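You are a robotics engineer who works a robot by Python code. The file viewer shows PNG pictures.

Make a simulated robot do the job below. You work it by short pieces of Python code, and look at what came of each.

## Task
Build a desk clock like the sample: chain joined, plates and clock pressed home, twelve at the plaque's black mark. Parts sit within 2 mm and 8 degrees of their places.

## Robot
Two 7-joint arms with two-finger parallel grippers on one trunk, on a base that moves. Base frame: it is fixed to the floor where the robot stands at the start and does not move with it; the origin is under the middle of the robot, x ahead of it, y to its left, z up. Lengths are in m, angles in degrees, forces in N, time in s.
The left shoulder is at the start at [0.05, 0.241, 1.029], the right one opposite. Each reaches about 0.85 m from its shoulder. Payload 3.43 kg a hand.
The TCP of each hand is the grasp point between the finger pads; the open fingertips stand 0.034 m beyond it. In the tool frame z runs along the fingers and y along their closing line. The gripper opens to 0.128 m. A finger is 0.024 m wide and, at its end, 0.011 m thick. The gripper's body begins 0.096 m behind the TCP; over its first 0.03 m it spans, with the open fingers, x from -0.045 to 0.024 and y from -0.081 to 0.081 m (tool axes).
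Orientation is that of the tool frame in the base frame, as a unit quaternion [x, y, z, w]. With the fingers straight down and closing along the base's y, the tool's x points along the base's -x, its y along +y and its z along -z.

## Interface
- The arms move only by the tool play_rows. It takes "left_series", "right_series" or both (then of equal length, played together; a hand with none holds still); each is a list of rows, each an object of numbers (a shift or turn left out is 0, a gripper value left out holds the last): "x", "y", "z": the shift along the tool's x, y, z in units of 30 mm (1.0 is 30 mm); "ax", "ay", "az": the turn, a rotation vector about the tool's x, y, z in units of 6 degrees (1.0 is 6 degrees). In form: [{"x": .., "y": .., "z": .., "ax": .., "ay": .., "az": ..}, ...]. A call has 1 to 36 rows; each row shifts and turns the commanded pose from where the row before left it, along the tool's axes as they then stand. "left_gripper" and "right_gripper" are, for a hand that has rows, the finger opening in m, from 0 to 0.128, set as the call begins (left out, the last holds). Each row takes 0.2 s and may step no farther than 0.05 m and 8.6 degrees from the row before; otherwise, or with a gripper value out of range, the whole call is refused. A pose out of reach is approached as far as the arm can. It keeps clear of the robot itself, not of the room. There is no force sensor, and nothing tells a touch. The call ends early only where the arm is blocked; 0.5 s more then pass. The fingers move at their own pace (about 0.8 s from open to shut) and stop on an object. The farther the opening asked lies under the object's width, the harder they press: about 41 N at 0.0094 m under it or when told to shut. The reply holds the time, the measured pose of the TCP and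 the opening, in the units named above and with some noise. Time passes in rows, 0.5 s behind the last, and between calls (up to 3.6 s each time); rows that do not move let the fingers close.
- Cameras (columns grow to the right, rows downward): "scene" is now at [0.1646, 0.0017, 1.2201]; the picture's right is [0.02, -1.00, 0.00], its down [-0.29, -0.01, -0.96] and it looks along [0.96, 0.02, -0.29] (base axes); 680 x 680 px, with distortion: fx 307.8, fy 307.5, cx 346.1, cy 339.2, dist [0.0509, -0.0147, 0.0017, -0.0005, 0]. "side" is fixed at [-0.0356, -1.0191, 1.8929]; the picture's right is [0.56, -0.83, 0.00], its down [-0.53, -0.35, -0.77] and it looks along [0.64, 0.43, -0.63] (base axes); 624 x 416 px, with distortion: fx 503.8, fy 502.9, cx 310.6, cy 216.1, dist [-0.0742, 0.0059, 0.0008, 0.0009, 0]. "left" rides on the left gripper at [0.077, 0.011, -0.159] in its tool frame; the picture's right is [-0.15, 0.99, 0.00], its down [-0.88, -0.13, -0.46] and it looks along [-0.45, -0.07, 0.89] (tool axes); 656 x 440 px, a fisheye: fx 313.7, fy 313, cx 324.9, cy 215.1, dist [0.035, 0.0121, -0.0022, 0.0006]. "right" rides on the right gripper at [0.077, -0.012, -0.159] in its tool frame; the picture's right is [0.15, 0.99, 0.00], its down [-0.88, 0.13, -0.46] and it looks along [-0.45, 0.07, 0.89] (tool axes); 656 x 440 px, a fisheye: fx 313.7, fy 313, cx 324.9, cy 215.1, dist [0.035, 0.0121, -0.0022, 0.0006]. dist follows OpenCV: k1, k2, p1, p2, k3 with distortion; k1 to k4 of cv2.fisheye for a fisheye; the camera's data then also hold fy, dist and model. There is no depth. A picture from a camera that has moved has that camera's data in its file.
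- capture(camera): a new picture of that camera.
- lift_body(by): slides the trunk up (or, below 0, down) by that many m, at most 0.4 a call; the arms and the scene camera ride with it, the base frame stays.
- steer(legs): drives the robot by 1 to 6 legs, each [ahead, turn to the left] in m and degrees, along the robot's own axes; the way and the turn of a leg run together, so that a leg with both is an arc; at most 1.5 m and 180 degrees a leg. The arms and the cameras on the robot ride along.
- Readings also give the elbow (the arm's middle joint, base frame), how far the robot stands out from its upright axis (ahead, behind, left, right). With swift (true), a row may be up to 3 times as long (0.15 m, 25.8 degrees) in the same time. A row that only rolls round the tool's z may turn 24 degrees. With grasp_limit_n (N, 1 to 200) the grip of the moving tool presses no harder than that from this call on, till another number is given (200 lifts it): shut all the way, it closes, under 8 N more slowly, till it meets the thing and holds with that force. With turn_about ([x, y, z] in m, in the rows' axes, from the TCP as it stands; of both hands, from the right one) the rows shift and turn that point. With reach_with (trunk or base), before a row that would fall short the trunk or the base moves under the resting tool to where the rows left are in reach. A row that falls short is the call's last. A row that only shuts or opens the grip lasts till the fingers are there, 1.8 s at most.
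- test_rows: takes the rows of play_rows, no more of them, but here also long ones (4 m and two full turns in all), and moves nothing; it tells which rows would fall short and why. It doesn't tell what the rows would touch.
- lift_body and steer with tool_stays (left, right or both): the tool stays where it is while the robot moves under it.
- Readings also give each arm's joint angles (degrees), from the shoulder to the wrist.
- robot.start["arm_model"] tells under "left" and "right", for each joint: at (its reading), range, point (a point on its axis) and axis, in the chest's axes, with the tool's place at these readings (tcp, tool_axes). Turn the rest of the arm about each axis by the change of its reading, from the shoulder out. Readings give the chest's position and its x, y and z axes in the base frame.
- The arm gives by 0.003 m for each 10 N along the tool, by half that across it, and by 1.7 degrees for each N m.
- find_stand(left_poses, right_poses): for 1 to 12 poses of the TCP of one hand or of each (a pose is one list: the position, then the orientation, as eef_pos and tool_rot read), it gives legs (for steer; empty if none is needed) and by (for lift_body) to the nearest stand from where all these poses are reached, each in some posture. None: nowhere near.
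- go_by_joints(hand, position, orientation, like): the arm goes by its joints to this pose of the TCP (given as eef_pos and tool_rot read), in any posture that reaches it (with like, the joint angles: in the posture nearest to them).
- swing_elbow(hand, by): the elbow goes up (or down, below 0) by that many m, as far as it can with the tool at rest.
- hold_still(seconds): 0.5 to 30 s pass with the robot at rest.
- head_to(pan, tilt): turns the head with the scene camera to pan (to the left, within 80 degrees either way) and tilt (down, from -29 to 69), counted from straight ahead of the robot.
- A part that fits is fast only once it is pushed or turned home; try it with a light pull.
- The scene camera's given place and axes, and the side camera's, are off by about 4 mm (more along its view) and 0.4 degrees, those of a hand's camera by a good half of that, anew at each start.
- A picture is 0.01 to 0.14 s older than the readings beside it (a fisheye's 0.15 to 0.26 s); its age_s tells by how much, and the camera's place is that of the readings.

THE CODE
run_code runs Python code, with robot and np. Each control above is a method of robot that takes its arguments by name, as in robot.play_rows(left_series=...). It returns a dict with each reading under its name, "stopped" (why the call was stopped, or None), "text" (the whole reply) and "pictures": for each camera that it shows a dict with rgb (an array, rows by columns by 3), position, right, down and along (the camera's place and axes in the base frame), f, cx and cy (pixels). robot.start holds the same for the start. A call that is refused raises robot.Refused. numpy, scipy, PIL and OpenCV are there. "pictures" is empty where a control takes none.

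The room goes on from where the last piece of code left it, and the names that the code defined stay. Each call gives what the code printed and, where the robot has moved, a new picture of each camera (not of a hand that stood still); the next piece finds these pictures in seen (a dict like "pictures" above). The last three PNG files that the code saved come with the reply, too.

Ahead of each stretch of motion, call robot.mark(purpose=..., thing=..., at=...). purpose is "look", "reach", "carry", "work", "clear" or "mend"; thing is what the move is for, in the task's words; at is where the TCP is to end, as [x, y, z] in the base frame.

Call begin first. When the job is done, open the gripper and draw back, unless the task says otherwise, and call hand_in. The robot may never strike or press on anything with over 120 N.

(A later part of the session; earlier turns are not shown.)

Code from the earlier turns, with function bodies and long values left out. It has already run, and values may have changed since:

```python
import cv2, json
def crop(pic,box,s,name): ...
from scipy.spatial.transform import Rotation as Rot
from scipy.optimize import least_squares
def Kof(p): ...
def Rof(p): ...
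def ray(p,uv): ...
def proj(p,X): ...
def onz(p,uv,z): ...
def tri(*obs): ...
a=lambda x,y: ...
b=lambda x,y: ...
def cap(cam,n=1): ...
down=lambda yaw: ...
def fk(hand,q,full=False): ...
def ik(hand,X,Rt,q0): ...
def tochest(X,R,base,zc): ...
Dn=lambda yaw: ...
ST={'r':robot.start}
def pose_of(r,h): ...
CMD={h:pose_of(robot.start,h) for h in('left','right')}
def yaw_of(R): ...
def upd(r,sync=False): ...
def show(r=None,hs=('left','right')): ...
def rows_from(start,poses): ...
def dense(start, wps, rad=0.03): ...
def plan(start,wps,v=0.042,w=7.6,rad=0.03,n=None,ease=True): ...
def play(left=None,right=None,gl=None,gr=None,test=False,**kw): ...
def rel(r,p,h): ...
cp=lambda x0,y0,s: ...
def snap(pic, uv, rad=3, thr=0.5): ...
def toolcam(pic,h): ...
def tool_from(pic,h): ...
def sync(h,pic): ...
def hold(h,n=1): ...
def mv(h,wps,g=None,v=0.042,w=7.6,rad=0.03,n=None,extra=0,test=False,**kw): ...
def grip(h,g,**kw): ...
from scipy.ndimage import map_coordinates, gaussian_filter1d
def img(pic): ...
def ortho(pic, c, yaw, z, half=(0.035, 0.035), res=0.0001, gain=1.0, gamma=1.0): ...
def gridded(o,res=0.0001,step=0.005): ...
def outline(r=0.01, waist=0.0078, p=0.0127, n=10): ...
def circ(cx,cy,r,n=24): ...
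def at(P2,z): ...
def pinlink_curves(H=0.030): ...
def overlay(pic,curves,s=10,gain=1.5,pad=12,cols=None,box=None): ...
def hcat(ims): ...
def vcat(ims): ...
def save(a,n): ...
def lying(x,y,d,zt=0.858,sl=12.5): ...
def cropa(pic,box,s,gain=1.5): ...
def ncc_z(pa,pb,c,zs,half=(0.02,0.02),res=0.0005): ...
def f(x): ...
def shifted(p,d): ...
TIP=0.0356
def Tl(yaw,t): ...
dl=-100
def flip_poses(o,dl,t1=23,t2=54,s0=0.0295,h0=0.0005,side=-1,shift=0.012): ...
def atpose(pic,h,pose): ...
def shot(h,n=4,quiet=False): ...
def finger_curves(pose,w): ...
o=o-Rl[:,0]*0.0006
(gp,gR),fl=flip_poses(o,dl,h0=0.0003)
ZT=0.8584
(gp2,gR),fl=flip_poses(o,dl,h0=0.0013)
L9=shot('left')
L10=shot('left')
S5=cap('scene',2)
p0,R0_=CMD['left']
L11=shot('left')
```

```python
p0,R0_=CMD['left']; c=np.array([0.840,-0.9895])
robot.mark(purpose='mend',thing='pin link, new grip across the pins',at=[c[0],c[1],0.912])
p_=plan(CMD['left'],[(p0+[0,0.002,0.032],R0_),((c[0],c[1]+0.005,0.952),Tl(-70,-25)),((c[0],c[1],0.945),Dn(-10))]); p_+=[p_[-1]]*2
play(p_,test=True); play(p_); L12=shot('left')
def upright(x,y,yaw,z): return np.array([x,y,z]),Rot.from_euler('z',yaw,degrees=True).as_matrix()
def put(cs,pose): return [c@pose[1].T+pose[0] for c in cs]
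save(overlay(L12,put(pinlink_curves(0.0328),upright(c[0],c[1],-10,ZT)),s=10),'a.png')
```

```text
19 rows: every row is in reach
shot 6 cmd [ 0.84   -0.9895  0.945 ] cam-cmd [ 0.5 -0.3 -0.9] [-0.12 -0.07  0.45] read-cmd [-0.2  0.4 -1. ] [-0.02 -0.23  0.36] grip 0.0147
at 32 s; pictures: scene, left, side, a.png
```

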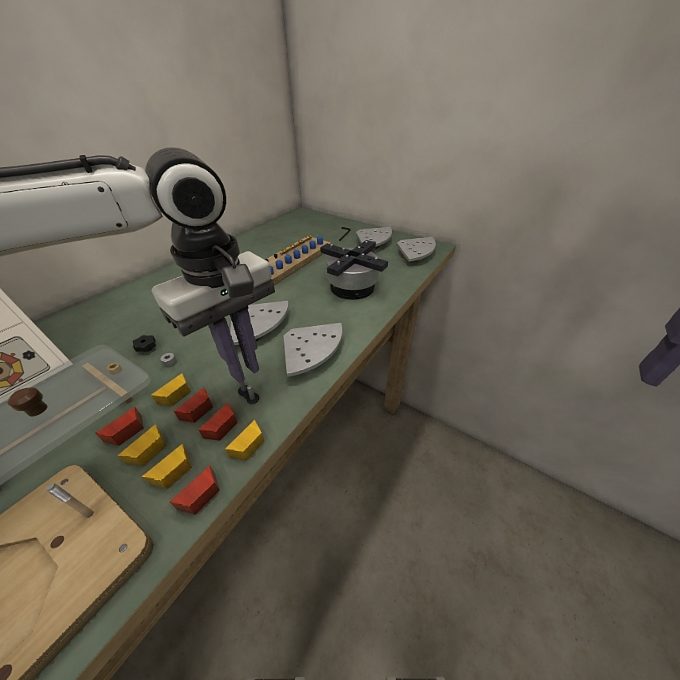

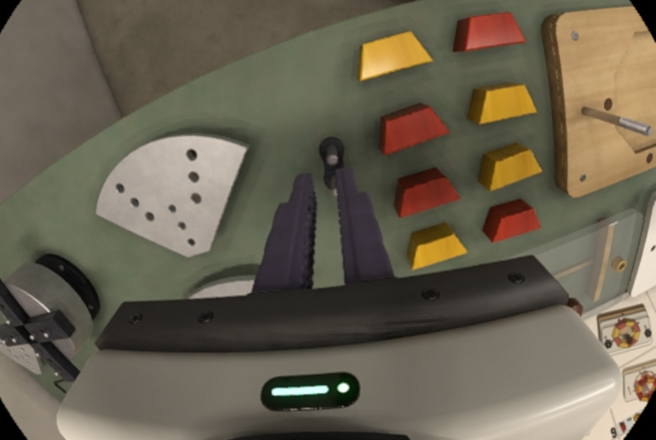

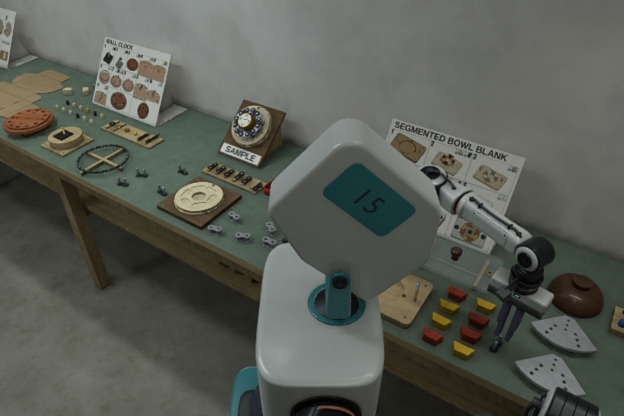

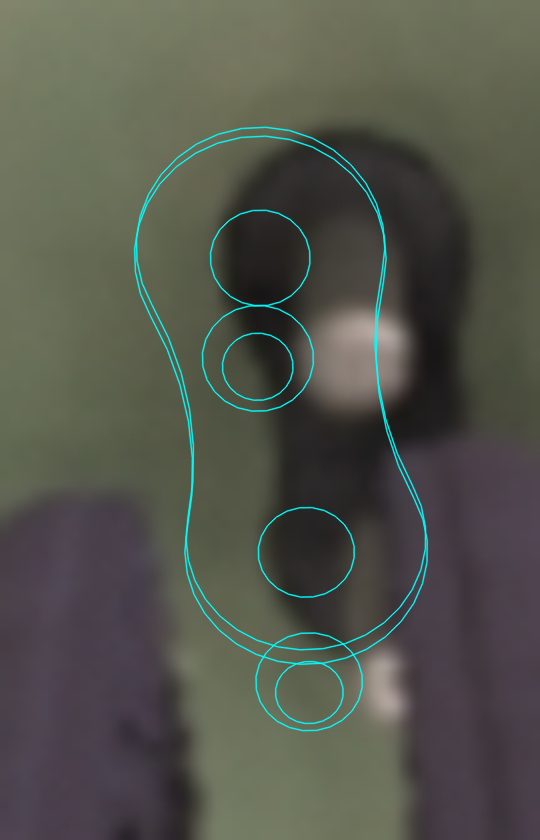

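```python
def hullmask(shape,uvs,grow=2):
    m=np.zeros(shape,np.uint8)
    for uv in uvs: cv2.fillConvexPoly(m,cv2.convexHull(np.round(uv*4).astype(np.int32)),1,8,2)
    return cv2.dilate(m,cv2.getStructuringElement(cv2.MORPH_ELLIPSE,(2*grow+1,)*2)) if grow else m
TIPS={'left':np.array([-0.0004,0.0002,0.0356]),'right':np.array([0,0,0.034])}
def finger_boxes(h,w):
    t=TIPS[h]; out=[]
    for s in(-1,1):
        for z0,z1,th0,th1 in((0,-0.03,.011,.0125),(-0.028,-0.125,.0185,.024)):
            out.append(np.array([[t[0]+sx*0.012,t[1]+s*(w/2+d*th),t[2]+z] for sx in(-1,1) for d in(0,1) for z,th in((z0,th0),(z1,th1))]))
    return out
def fingermask(pic,grow=2):
    T=toolcam(pic,pic['h']); m=hullmask(pic['rgb'].shape[:2],[proj(T,b_) for b_ in finger_boxes(pic['h'],pic['grip'])],grow)
    m[(290 if pic['h']=='left' else 285):]=1
    return m
def Rz(a): return Rot.from_euler('z',a,degrees=True).as_matrix()
def edges(pic,P3,N3,pol,rng,mask=None,ch=1,minc=2.0,A=None):
    uv=proj(pic,P3); T3=np.cross(N3[:,3:],N3[:,:3]) if N3.shape[1]==6 else np.cross([0,0,1.],N3)
    tt=proj(pic,P3+T3*2e-4)-uv; tt/=np.linalg.norm(tt,axis=1)[:,None]; nn=np.c_[tt[:,1],-tt[:,0]]
    nn*=np.sign(((proj(pic,P3+N3[:,:3]*2e-4)-uv)*nn).sum(1))[:,None]
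    if A is None: A=img(pic)[...,ch] if ch is not None else img(pic).mean(2)
    ds=np.arange(-rng-1.5,rng+1.51,0.25); pr=0
    for k in(-.7,0,.7):
        S=uv[:,None]+nn[:,None]*ds[None,:,None]+tt[:,None]*k; pr=pr+map_coordinates(A,[S[...,1],S[...,0]],order=3,mode='nearest')/3
    gr=gaussian_filter1d(pr,2,axis=1,order=1)*4
    pol=np.broadcast_to(pol,(len(uv),)); gr=np.where(pol[:,None]==0,abs(gr),gr*pol[:,None])
    inner=abs(ds)<=rng; gi=np.where(inner[None],gr,-1e9); j=gi.argmax(1); i=np.arange(len(j))
    a_,b_,c_=gr[i,j-1],gr[i,j],gr[i,j+1]; ok=(b_>=a_)&(b_>=c_)&(b_>minc)
    d=ds[j]+0.25*np.clip(.5*(a_-c_)/np.minimum(a_-2*b_+c_,-1e-9),-1,1); E=uv+nn*d[:,None]
    if mask is not None:
        for Q in(uv,E):
            q=np.round(Q).astype(int); ins=(q[:,0]>=0)&(q[:,0]<mask.shape[1])&(q[:,1]>=0)&(q[:,1]<mask.shape[0]); ok&=ins
            ok&=mask[np.clip(q[:,1],0,mask.shape[0]-1),np.clip(q[:,0],0,mask.shape[1]-1)]==0
    return E,nn,ok,b_
def fit(views,x0,scale,rngs=(6,3,2,1.5),prior=None,verbose=True):
    # views: list of (picfn or pic, modelfn(x,pic)->(P3,N3,pol), maskfn(x,pic))
    x=np.array(x0,float); scale=np.array(scale,float)
    for rng in rngs:
        obs=[]
        for pf,mf,kf in views:
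            pic=pf(x) if callable(pf) else pf
            P3,N3,pol=mf(x,pic); obs.append(edges(pic,P3,N3,pol,rng,kf(x,pic) if kf else None))
        def f(y):
            out=[]
            for (pf,mf,kf),(E,nn,ok,st) in zip(views,obs):
                pic=pf(y*scale) if callable(pf) else pf
                out.append((((proj(pic,mf(y*scale,pic)[0])-E)*nn).sum(1))[ok])
            if prior is not None: out.append((y*scale-x0)/np.array(prior)*0.3)
            return np.concatenate(out)
        s=least_squares(f,x/scale,loss='cauchy',f_scale=max(0.3,rng/6),diff_step=None,x_scale=1.0); x=s.x*scale
    n=sum(o[2].sum() for o in obs); res=s.fun[:n]
    try: sd=np.sqrt(np.diag(np.linalg.inv(s.jac.T@s.jac)))*np.median(abs(res))*1.5*scale
    except: sd=scale*np.nan
    if verbose: print('fit',np.round(x,5),'n',n,'medres %.2f'%np.median(abs(res)),'sd',np.round(sd,5))
    fit.obs=obs; return x
def show_fit(pic,curves,k=0,s=10,gain=1.5,pad=10):
    uvs=np.vstack([proj(pic,c) for c in curves]); box=(int(uvs[:,0].min()-pad),int(uvs[:,1].min()-pad),int(uvs[:,0].max()+pad),int(uvs[:,1].max()+pad))
    im=overlay(pic,curves,s,gain,box=box); E,nn,ok,st=fit.obs[k]
    for e in E[ok]: cv2.circle(im,tuple(np.round((e-box[:2]+.5)*s-.5).astype(int).tolist()),2,(255,0,0),-1)
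    return im
PH=0.0328; PR=0.0100; PW=0.0078
def sil(o2,n2,z0,z1,pose,pic):
    # silhouette of an extruded outline: the lower rim where the side faces the camera, else the upper
    N=at(n2,0)@pose[1].T; Pm=at(o2,(z0+z1)/2)@pose[1].T+pose[0]
    fr=((pic['position']-Pm)*N).sum(1)>0
    return np.c_[o2,np.where(fr,z0,z1)]@pose[1].T+pose[0],np.c_[N,np.tile(pose[1][:,2],(len(N),1))]
def pin_model(pose,pic,H=None,r=None,w=None,tops=True):
    H=H or PH
    o2,n2=outline(r or PR,w or PW,n=14); P3,N3=sil(o2,n2,0,0.0032,pose,pic); pol=np.ones(len(P3))
    return P3,N3,pol
def pin_hulls(pose,pic,H=None): return [proj(pic,np.r_[at(circ(s*.0127,0,.004)[0],.0032),at(circ(s*.0127,0,.004)[0],(H or PH)-.001)]@pose[1].T+pose[0]) for s in(-1,1)]
def fit_pin(pic,x0,z,rngs=(8,4,2,1.5),name='a.png'):
    fm=fingermask(pic) if 'h' in pic else np.zeros(pic['rgb'].shape[:2],np.uint8)
    ps=lambda x:upright(x[0],x[1],x[2],z)
    x=fit([(pic,lambda x,p:pin_model(ps(x),p),lambda x,p:fm|hullmask(fm.shape,pin_hulls(ps(x),p),1))],x0,[.001,.001,2],rngs)
    if name: save(show_fit(pic,put(pinlink_curves(PH),ps(x))),name)
    return x
x=fit_pin(L12,[c[0]+0.001,c[1]+0.007,-10],ZT)
```

```text
fit [ 0.8423 -0.983  -9.945 ] n 50 medres 0.09 sd [0.     0.     0.1265]
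at 32 s; pictures: a.png
```

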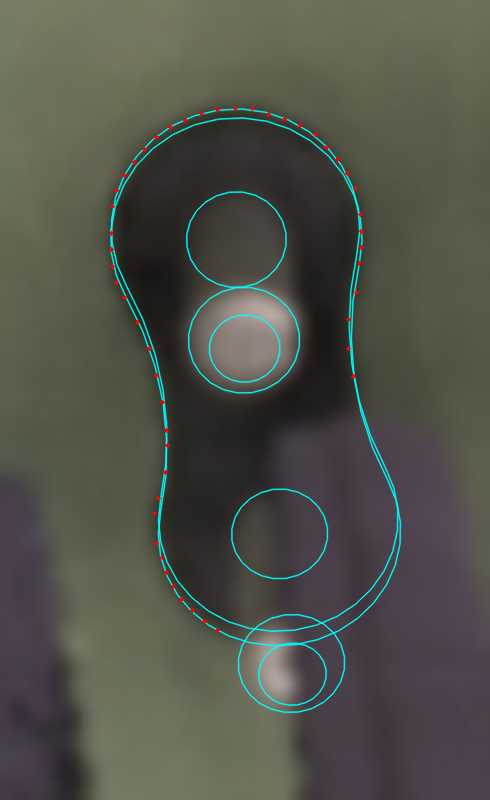

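```python
def tcp_for(h,xy,ztip,R): return np.r_[xy[:2],ztip]-R@TIPS[h]
R_=Dn(x[2]); gpos=tcp_for('left',x,ZT+0.013,R_)
robot.mark(purpose='reach',thing='pin link',at=list(gpos))
mv('left',[(gpos+[0,0,0.03],R_),(gpos,R_)],g=0.018,v=0.015,rad=0.005)
grip('left',0.002); print(ST['r']['left_grip_width'])
robot.mark(purpose='carry',thing='pin link to the plaque',at=[0.9,0.03,0.94])
mv('left',[(gpos+[0,0,0.008],R_)],v=0.008,extra=3); L13=shot('left')
def inhand(x):  # link pose in the tool frame: x,y,z of its base, yaw, and tilts
    return np.array(x[:3]),(Rot.from_euler('y',180,degrees=True)*Rot.from_euler('zyx',[x[3],x[4] if len(x)>4 else 0,x[5] if len(x)>5 else 0],degrees=True)).as_matrix()
save(overlay(toolcam(L13,'left'),put(pinlink_curves(PH),inhand([-0.0004,0.0002,TIP+0.013,0])),s=10),'a.png')
```

```text
0.0064
shot 7 cmd [ 0.8419 -0.9832  0.915 ] cam-cmd [-1.3  0.2 -1.7] [-0.01 -0.04  0.27] read-cmd [-0.3  0.1 -1.1] [-0.02 -0.23  0.3 ] grip 0.0064
at 35 s; pictures: scene, left, side, a.png
```

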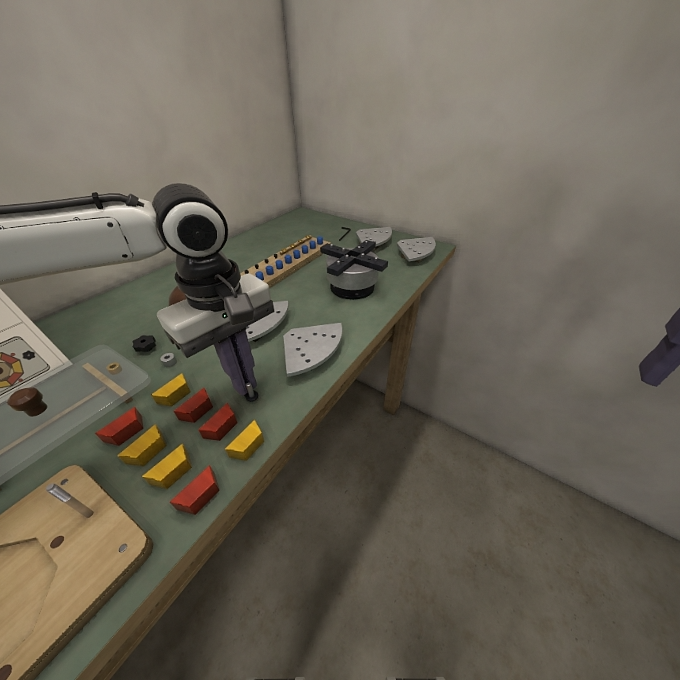

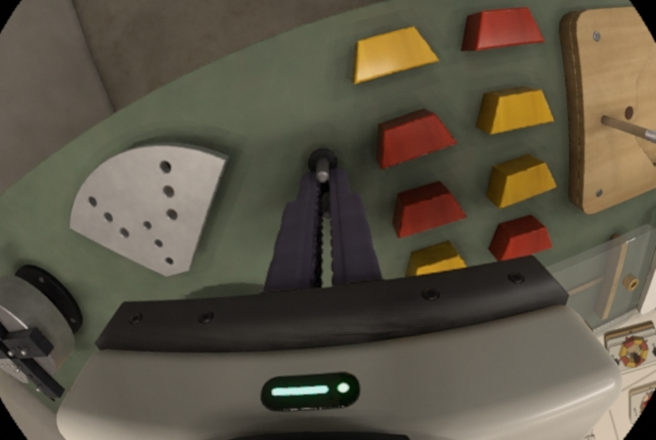

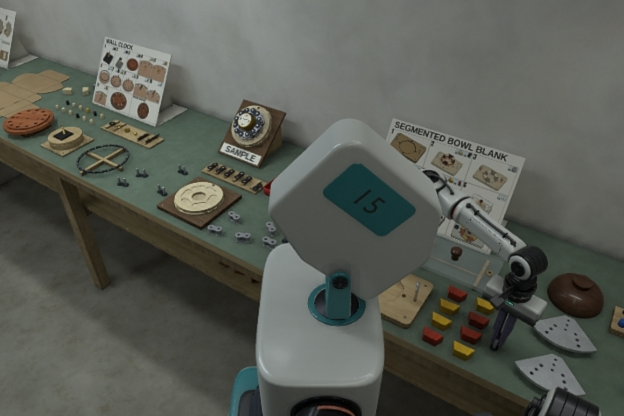

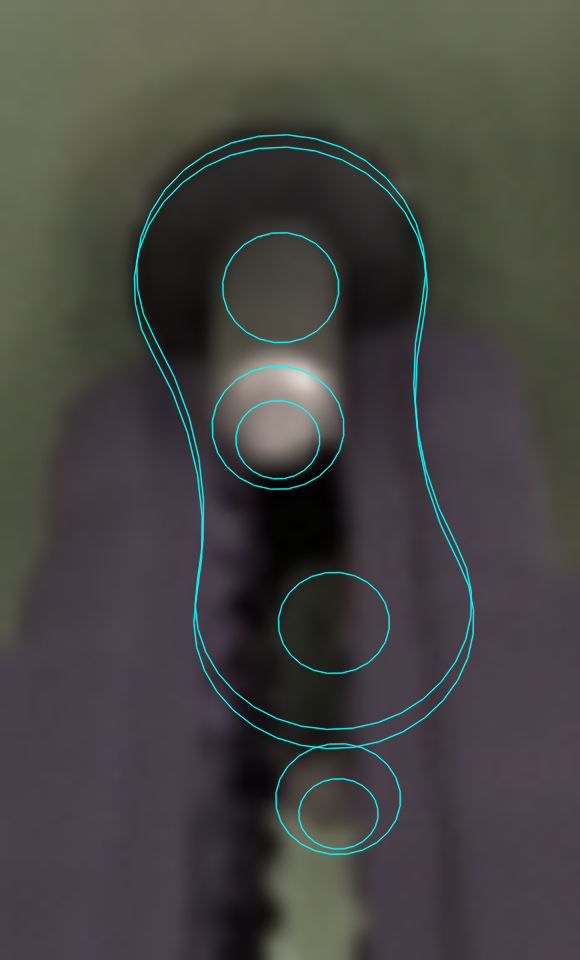

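```python
def rb(xy,z,base=None):
    b_=base or ST['r']['robot x, y, heading']; return Rz(b_[2])@[xy[0],xy[1],0]+[b_[0],b_[1],z]
p0,R0_=CMD['left']; hd=ST['r']['robot x, y, heading'][2]
mv('left',[(p0+[0,0,0.06],R0_),(rb((0.33,0.33),1.03),Dn(hd+15))],extra=2,v=0.036); L14=shot('left')
save(hcat([overlay(toolcam(p,'left'),put(pinlink_curves(PH),inhand([0.0003,0.0002,TIP+0.013,0])),s=10) for p in(L13,L14)]),'a.png')
```

```text
shot 8 cmd [ 0.8946 -0.7646  1.03  ] cam-cmd [-0.8 -0.2 -3. ] [ 0.12 -0.03  0.09] read-cmd [ 0.  -0.2 -1.9] [ 0.21 -0.08  0.12] grip 0.0064
at 38 s; pictures: scene, left, side, a.png
```

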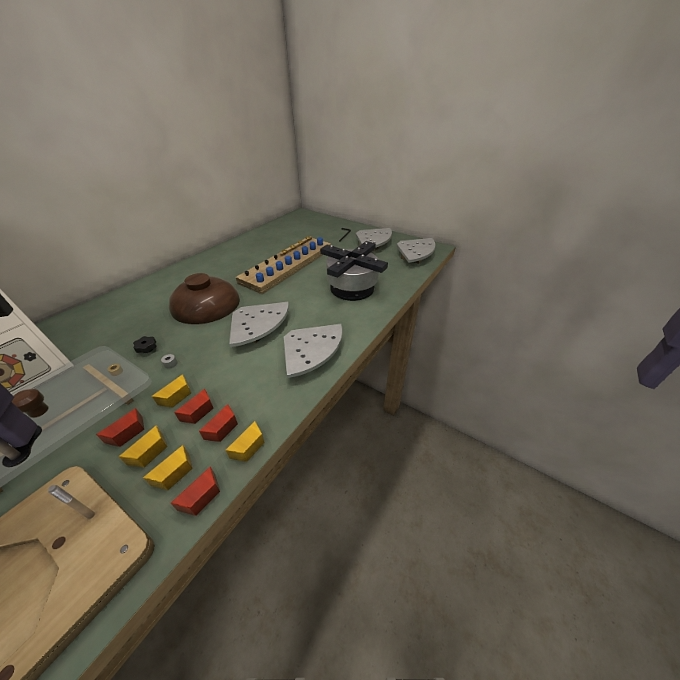

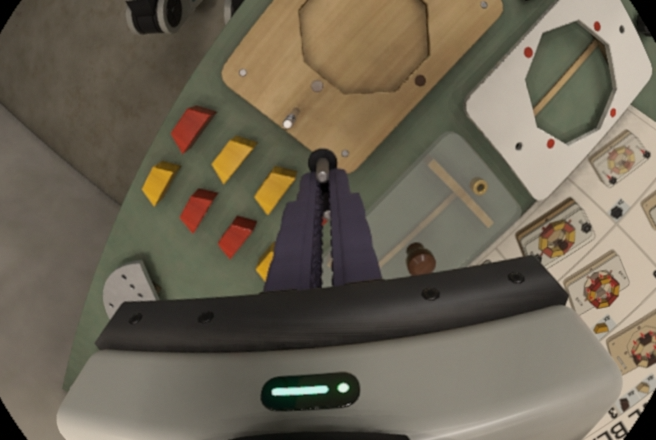

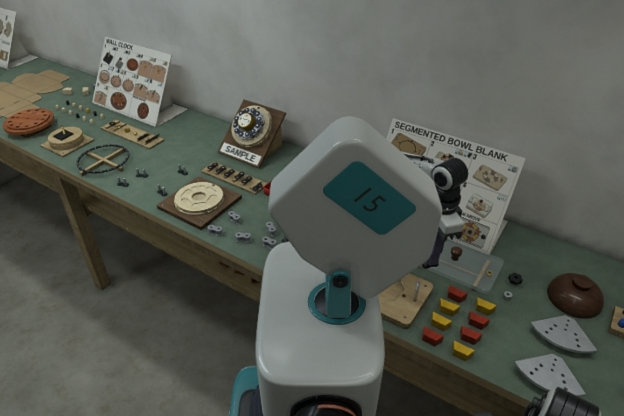

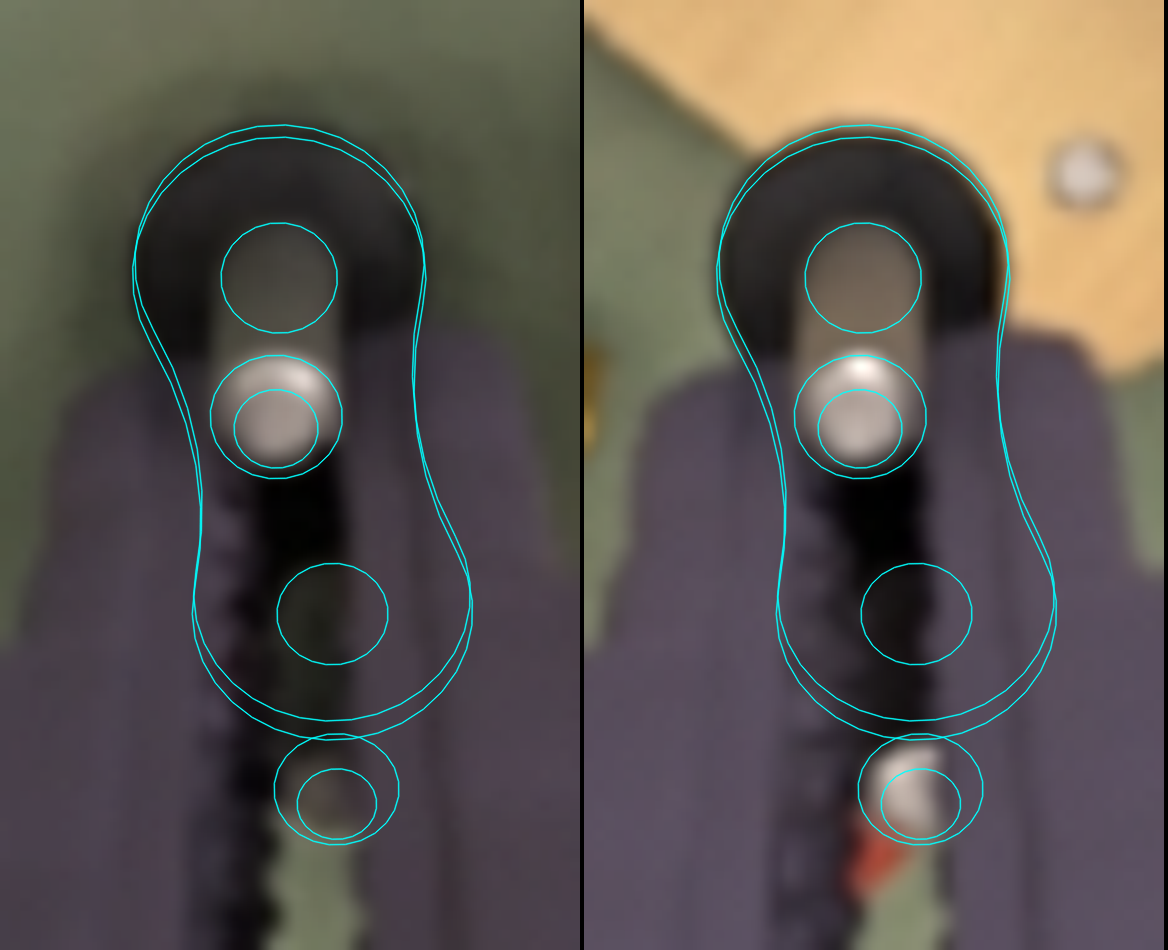

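```python
def drive(legs,**kw):
    b0=ST['r']['robot x, y, heading']; r=upd(robot.steer(legs=legs,**kw)); b1=r['robot x, y, heading']; M=Rz(b1[2]-b0[2])
    for h in CMD:
        p,R=CMD[h]; CMD[h]=(M@(p-[b0[0],b0[1],0])+[b1[0],b1[1],0],M@R)
    show(); return r
robot.mark(purpose='carry',thing='pin link to the plaque',at=[0.9,0.03,0.94])
b0=ST['r']['robot x, y, heading']; tx,ty=0.452,0.02
hb=np.degrees(np.arctan2(b0[1]-ty,b0[0]-tx)); d=np.hypot(b0[1]-ty,b0[0]-tx); print(hb,d)
r=drive([[0,hb-b0[2]],[-d,0],[0,-hb]])
r=upd(robot.head_to(pan=0,tilt=55))
```

```text
-91.1955644558337 0.6901502445120193
t 46.6 stopped None base [0.4407, 0.0037, 0.3] chest [0.4422, 0.0067, 1.1286] out [0.383, 0.28, 0.601, 0.579]
left [0.772  0.3363 1.0268] yaw 15.40 err mm [ 3.   0.9 -3.2] deg [ 0.02 -0.11  0.1 ] grip 0.0064 [110.2, 75.9, -84.0, 123.9, 109.0, -108.3, 66.4]
right [ 0.7731 -0.2823  1.1006] yaw -29.77 err mm [ 1.8  1.3 -0.1] deg [ 0.14  0.11 -0.33] grip 0.0499 [138.4, 64.7, -104.0, 117.1, -57.4, 107.3, -95.1]
at 48 s; pictures: scene, right, left, side
```

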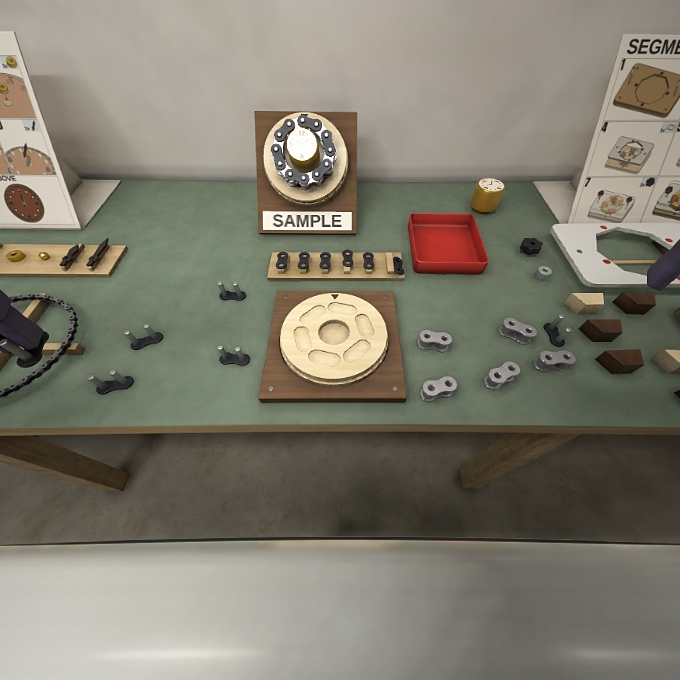

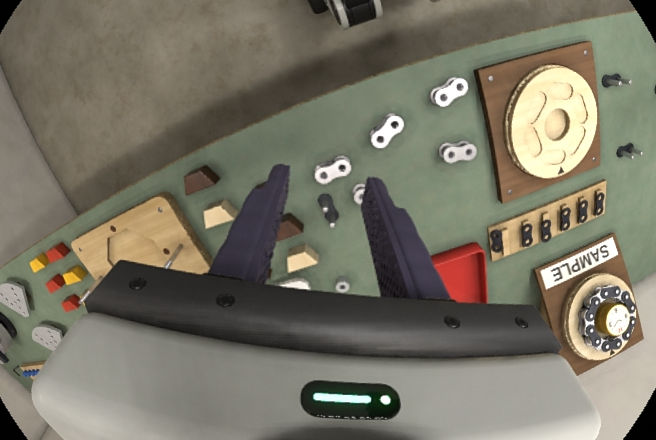

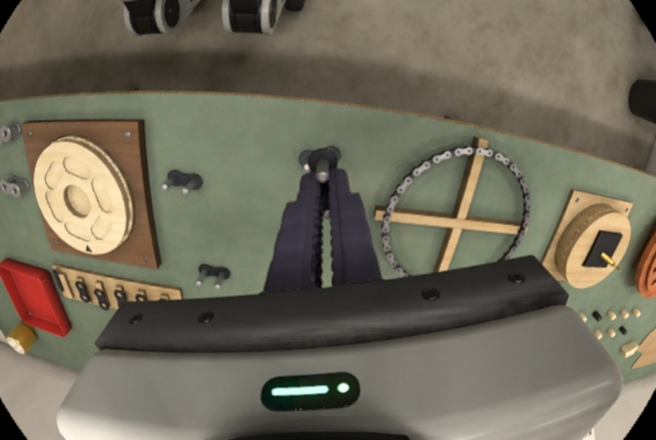

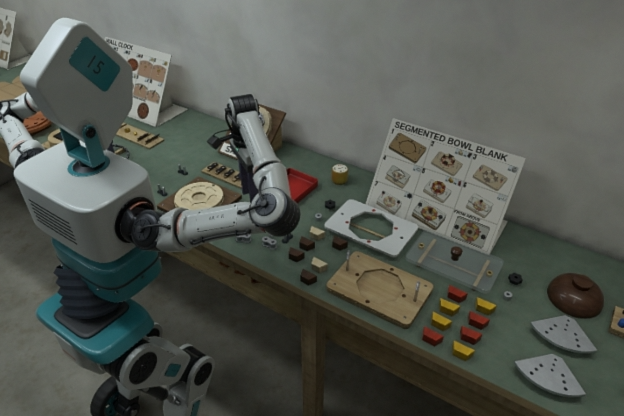

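```python
S6=cap('scene',6); R1=shot('right'); L15=shot('left')
crop(S6,(255,240,415,410),8,'a.png'); crop(S6,(255,105,360,210),11,'b.png'); crop(R1,(470,30,656,380),4,'c.png')
```

```text
shot 9 cmd [ 0.7713 -0.2836  1.1007] cam-cmd [1.8 1.  0.2] [ 0.12 -0.   -0.39] read-cmd [ 1.5  0.8 -0.1] [ 0.22 -0.03 -0.33] grip 0.0499
shot 10 cmd [0.769  0.3354 1.03  ] cam-cmd [ 1.8  0.4 -1.9] [0.12 0.09 0.04] read-cmd [ 3.3  0.4 -3.1] [ 0.02 -0.11 -0.01] grip 0.0064
at 48 s; pictures: a.png, b.png, c.png
```

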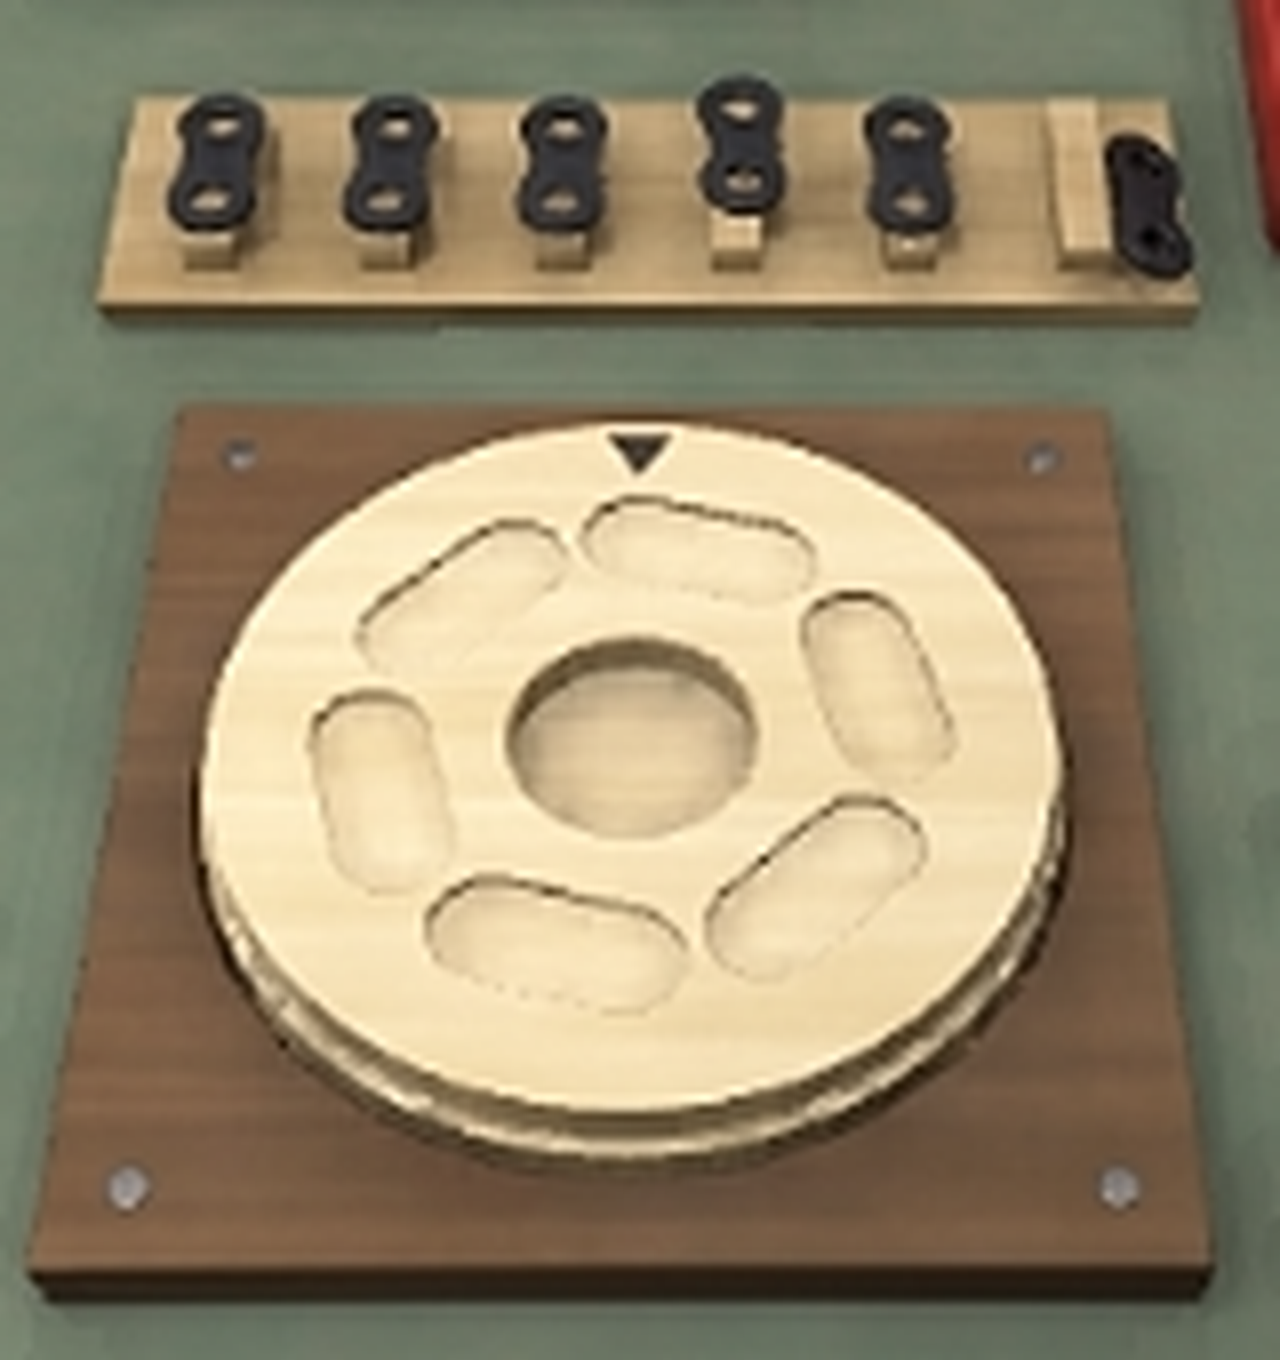

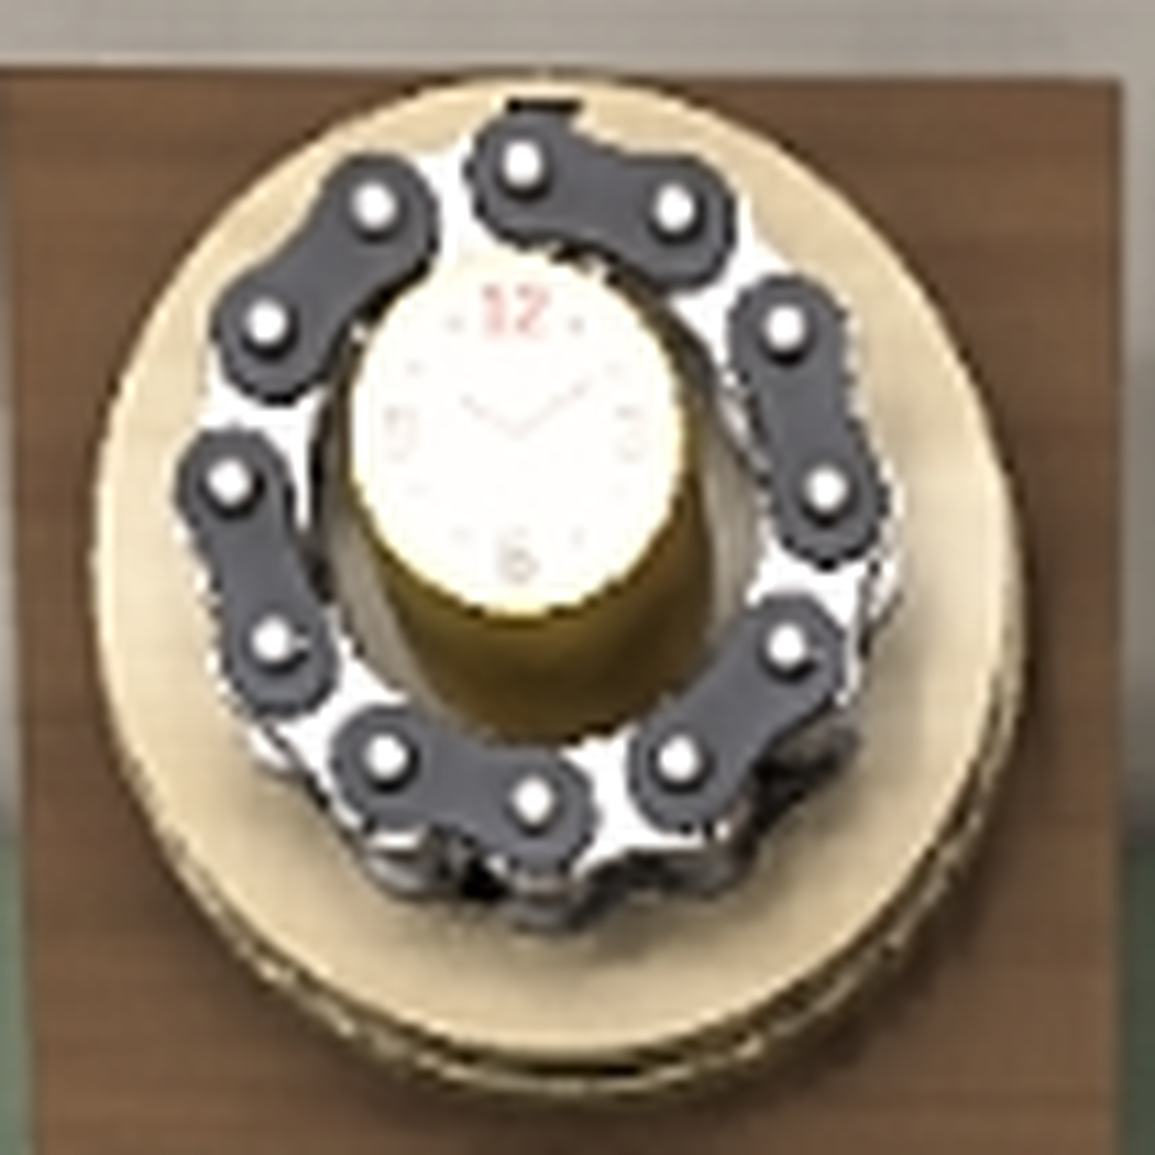

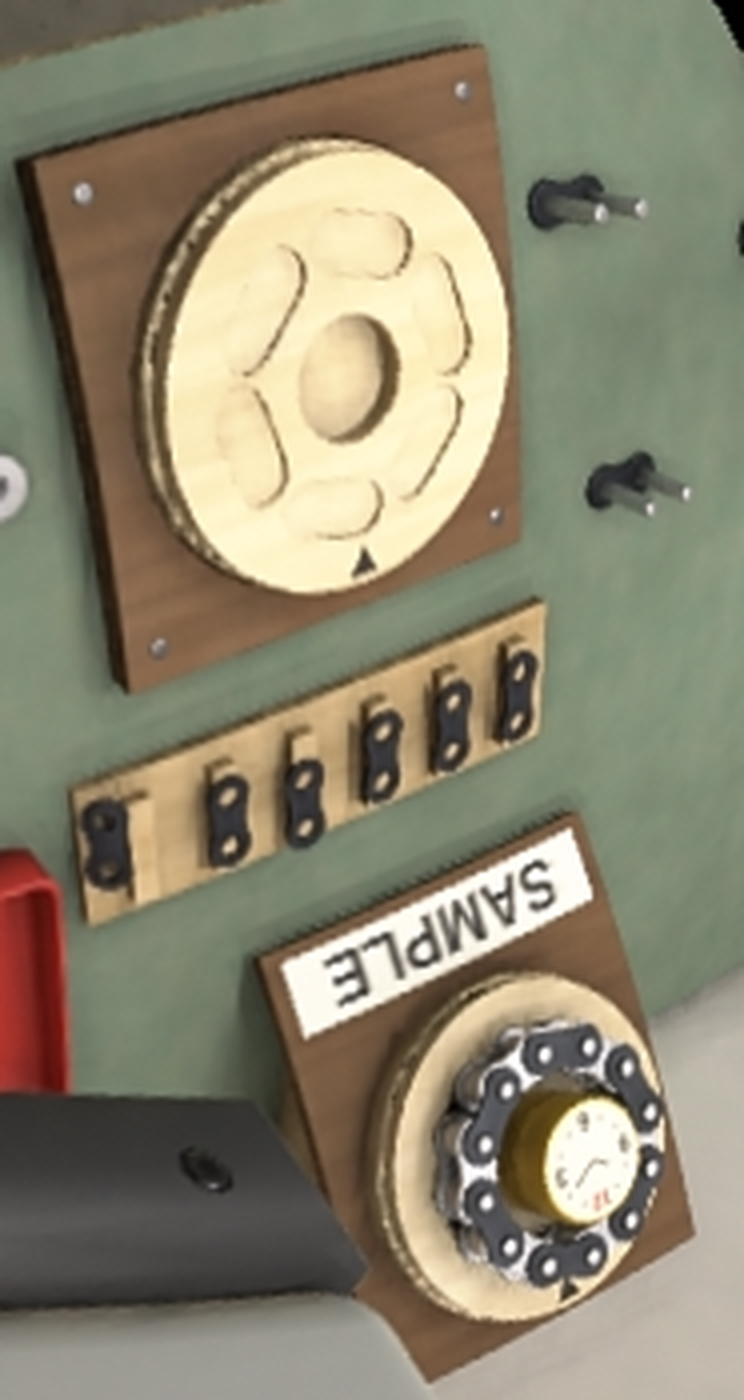

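```python
RING=0.0254/(2*np.sin(np.radians(15))); APO=RING*np.cos(np.radians(15))
def stadium(r,p=0.0127,n=12,m=5):
    th=np.linspace(-np.pi/2,np.pi/2,n+1); a_=np.c_[p+r*np.cos(th),r*np.sin(th)]; na=np.c_[np.cos(th),np.sin(th)]
    xs=np.linspace(p,-p,m+2)[1:-1]; b_=np.c_[xs,np.full(m,r)]; nb=np.tile([0,1.],(m,1))
    Pp=np.r_[a_,b_];N=np.r_[na,nb]; return np.r_[Pp,-Pp],np.r_[N,-N]
def slot(pq,ang,z):  # link place whose middle is at angle ang from the mark (ccw); returns pose, u along the link
    a_=pq[3]+ang; return upright(pq[0]+APO*np.cos(np.radians(a_)),pq[1]+APO*np.sin(np.radians(a_)),a_+90,z)
PA=[-15,-75,-135,165,105,45]; IA=[15,-45,-105,-165,135,75]
DIM=dict(rp=0.0112,RD=0.080,RB=0.0235,t0=0.066,t1=0.077,tw=0.006,dp=0.003)
def plaque_curves(pq,D=None):
    D=D or DIM; pose=upright(pq[0],pq[1],pq[3],pq[2])
    cs=put([at(circ(0,0,D['RD'],90)[0],0),at(circ(0,0,D['RB'],48)[0],0),at(np.array([[D['t0'],0],[D['t1'],D['tw']],[D['t1'],-D['tw']]]),0)],pose)
    for a_ in PA: cs+=put([at(stadium(D['rp'])[0],0)],slot(pq,a_,pq[2]))
    return cs
g=cp(255,240,8); gr=cp(470,30,4)
print(tri((S6,g(632,737)),(R1,gr(349,378))),tri((S6,g(639,450)),(R1,gr(363,563))))
print(tri((L15,(77,201)),(R1,gr(349,378))),tri((L15,(87.5,248)),(R1,gr(363,563))))
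c0=onz(S6,g(632,737),0.892); print(c0,onz(S6,g(639,450),0.892))
save(hcat([gridded(ortho(p,c0,0,0.892,(0.09,0.09),0.0003,1.0,2.0),0.0003,0.01) for p in(S6,R1,L15)]),'a.png')
```

```text
(array([0.8575, 0.0263, 0.8913]), [array([0.11, 0.32]), array([0.24, 0.28])]) (array([0.9291, 0.0267, 0.8923]), [array([0.11, 0.35]), array([0.25, 0.3 ])])
(array([0.8593, 0.0275, 0.8902]), [array([ 0.04, -1.29]), array([0.47, 1.09])]) (array([0.93  , 0.0268, 0.8925]), [array([ 0.06, -1.04]), array([0.42, 0.88])])
[0.8576 0.0265 0.892 ] [0.9301 0.027  0.892 ]
at 48 s; pictures: a.png
```

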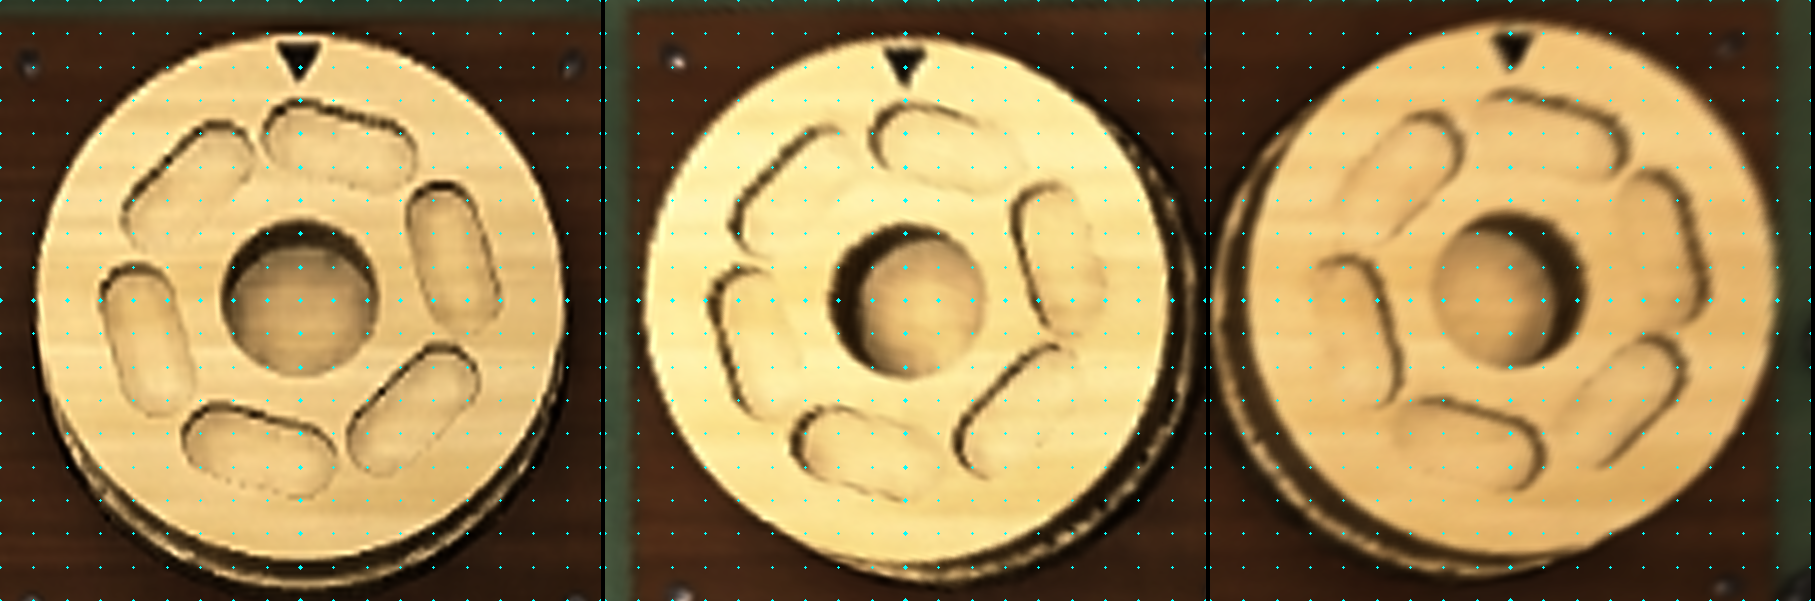

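```python
PQ={'left':np.array([0.8605,0.0265,0.8925,0.2]),'right':np.array([0.8565,0.026,0.892,0.2])}
def place_pose(h,target,ih,yaw_near):
    # TCP pose that puts the held link (pose ih in the tool) on target; picks the half turn nearest yaw_near
    best=None
    for k in(0,180):
        R=target[1]@Rz(k)@ih[1].T; d=abs((yaw_of(R)-yaw_near+180)%360-180)
        if best is None or d<best[0]: best=(d,target[0]-R@ih[0],R)
    return best[1],best[2]
IH=inhand([0.0003,0.0002,TIP+0.013,0])
pp,pR=place_pose('left',slot(PQ['left'],105,PQ['left'][2]),IH,15); print(pp,yaw_of(pR))
robot.mark(purpose='carry',thing='pin link into its pocket',at=list(pp-[0,0,.003]))
p_=plan(CMD['left'],[(pp+[0,0.02,0.05],pR),(pp+[0,0,0.012],pR)]); p_+=[p_[-1]]*2
play(p_,test=True); play(p_); L16=shot('left')
save(overlay(L16,plaque_curves(PQ['left']),s=5,gain=1.0),'a.png')
```

```text
[0.8484 0.0721 0.9411] 15.199999999999987
11 rows: every row is in reach
shot 11 cmd [0.8484 0.0721 0.9531] cam-cmd [ 1.6  0.2 -4.3] [-0.03  0.13  0.14] read-cmd [ 1.7  1.  -5. ] [ 0.   -0.    0.09] grip 0.0064
at 50 s; pictures: scene, left, side, a.png
```

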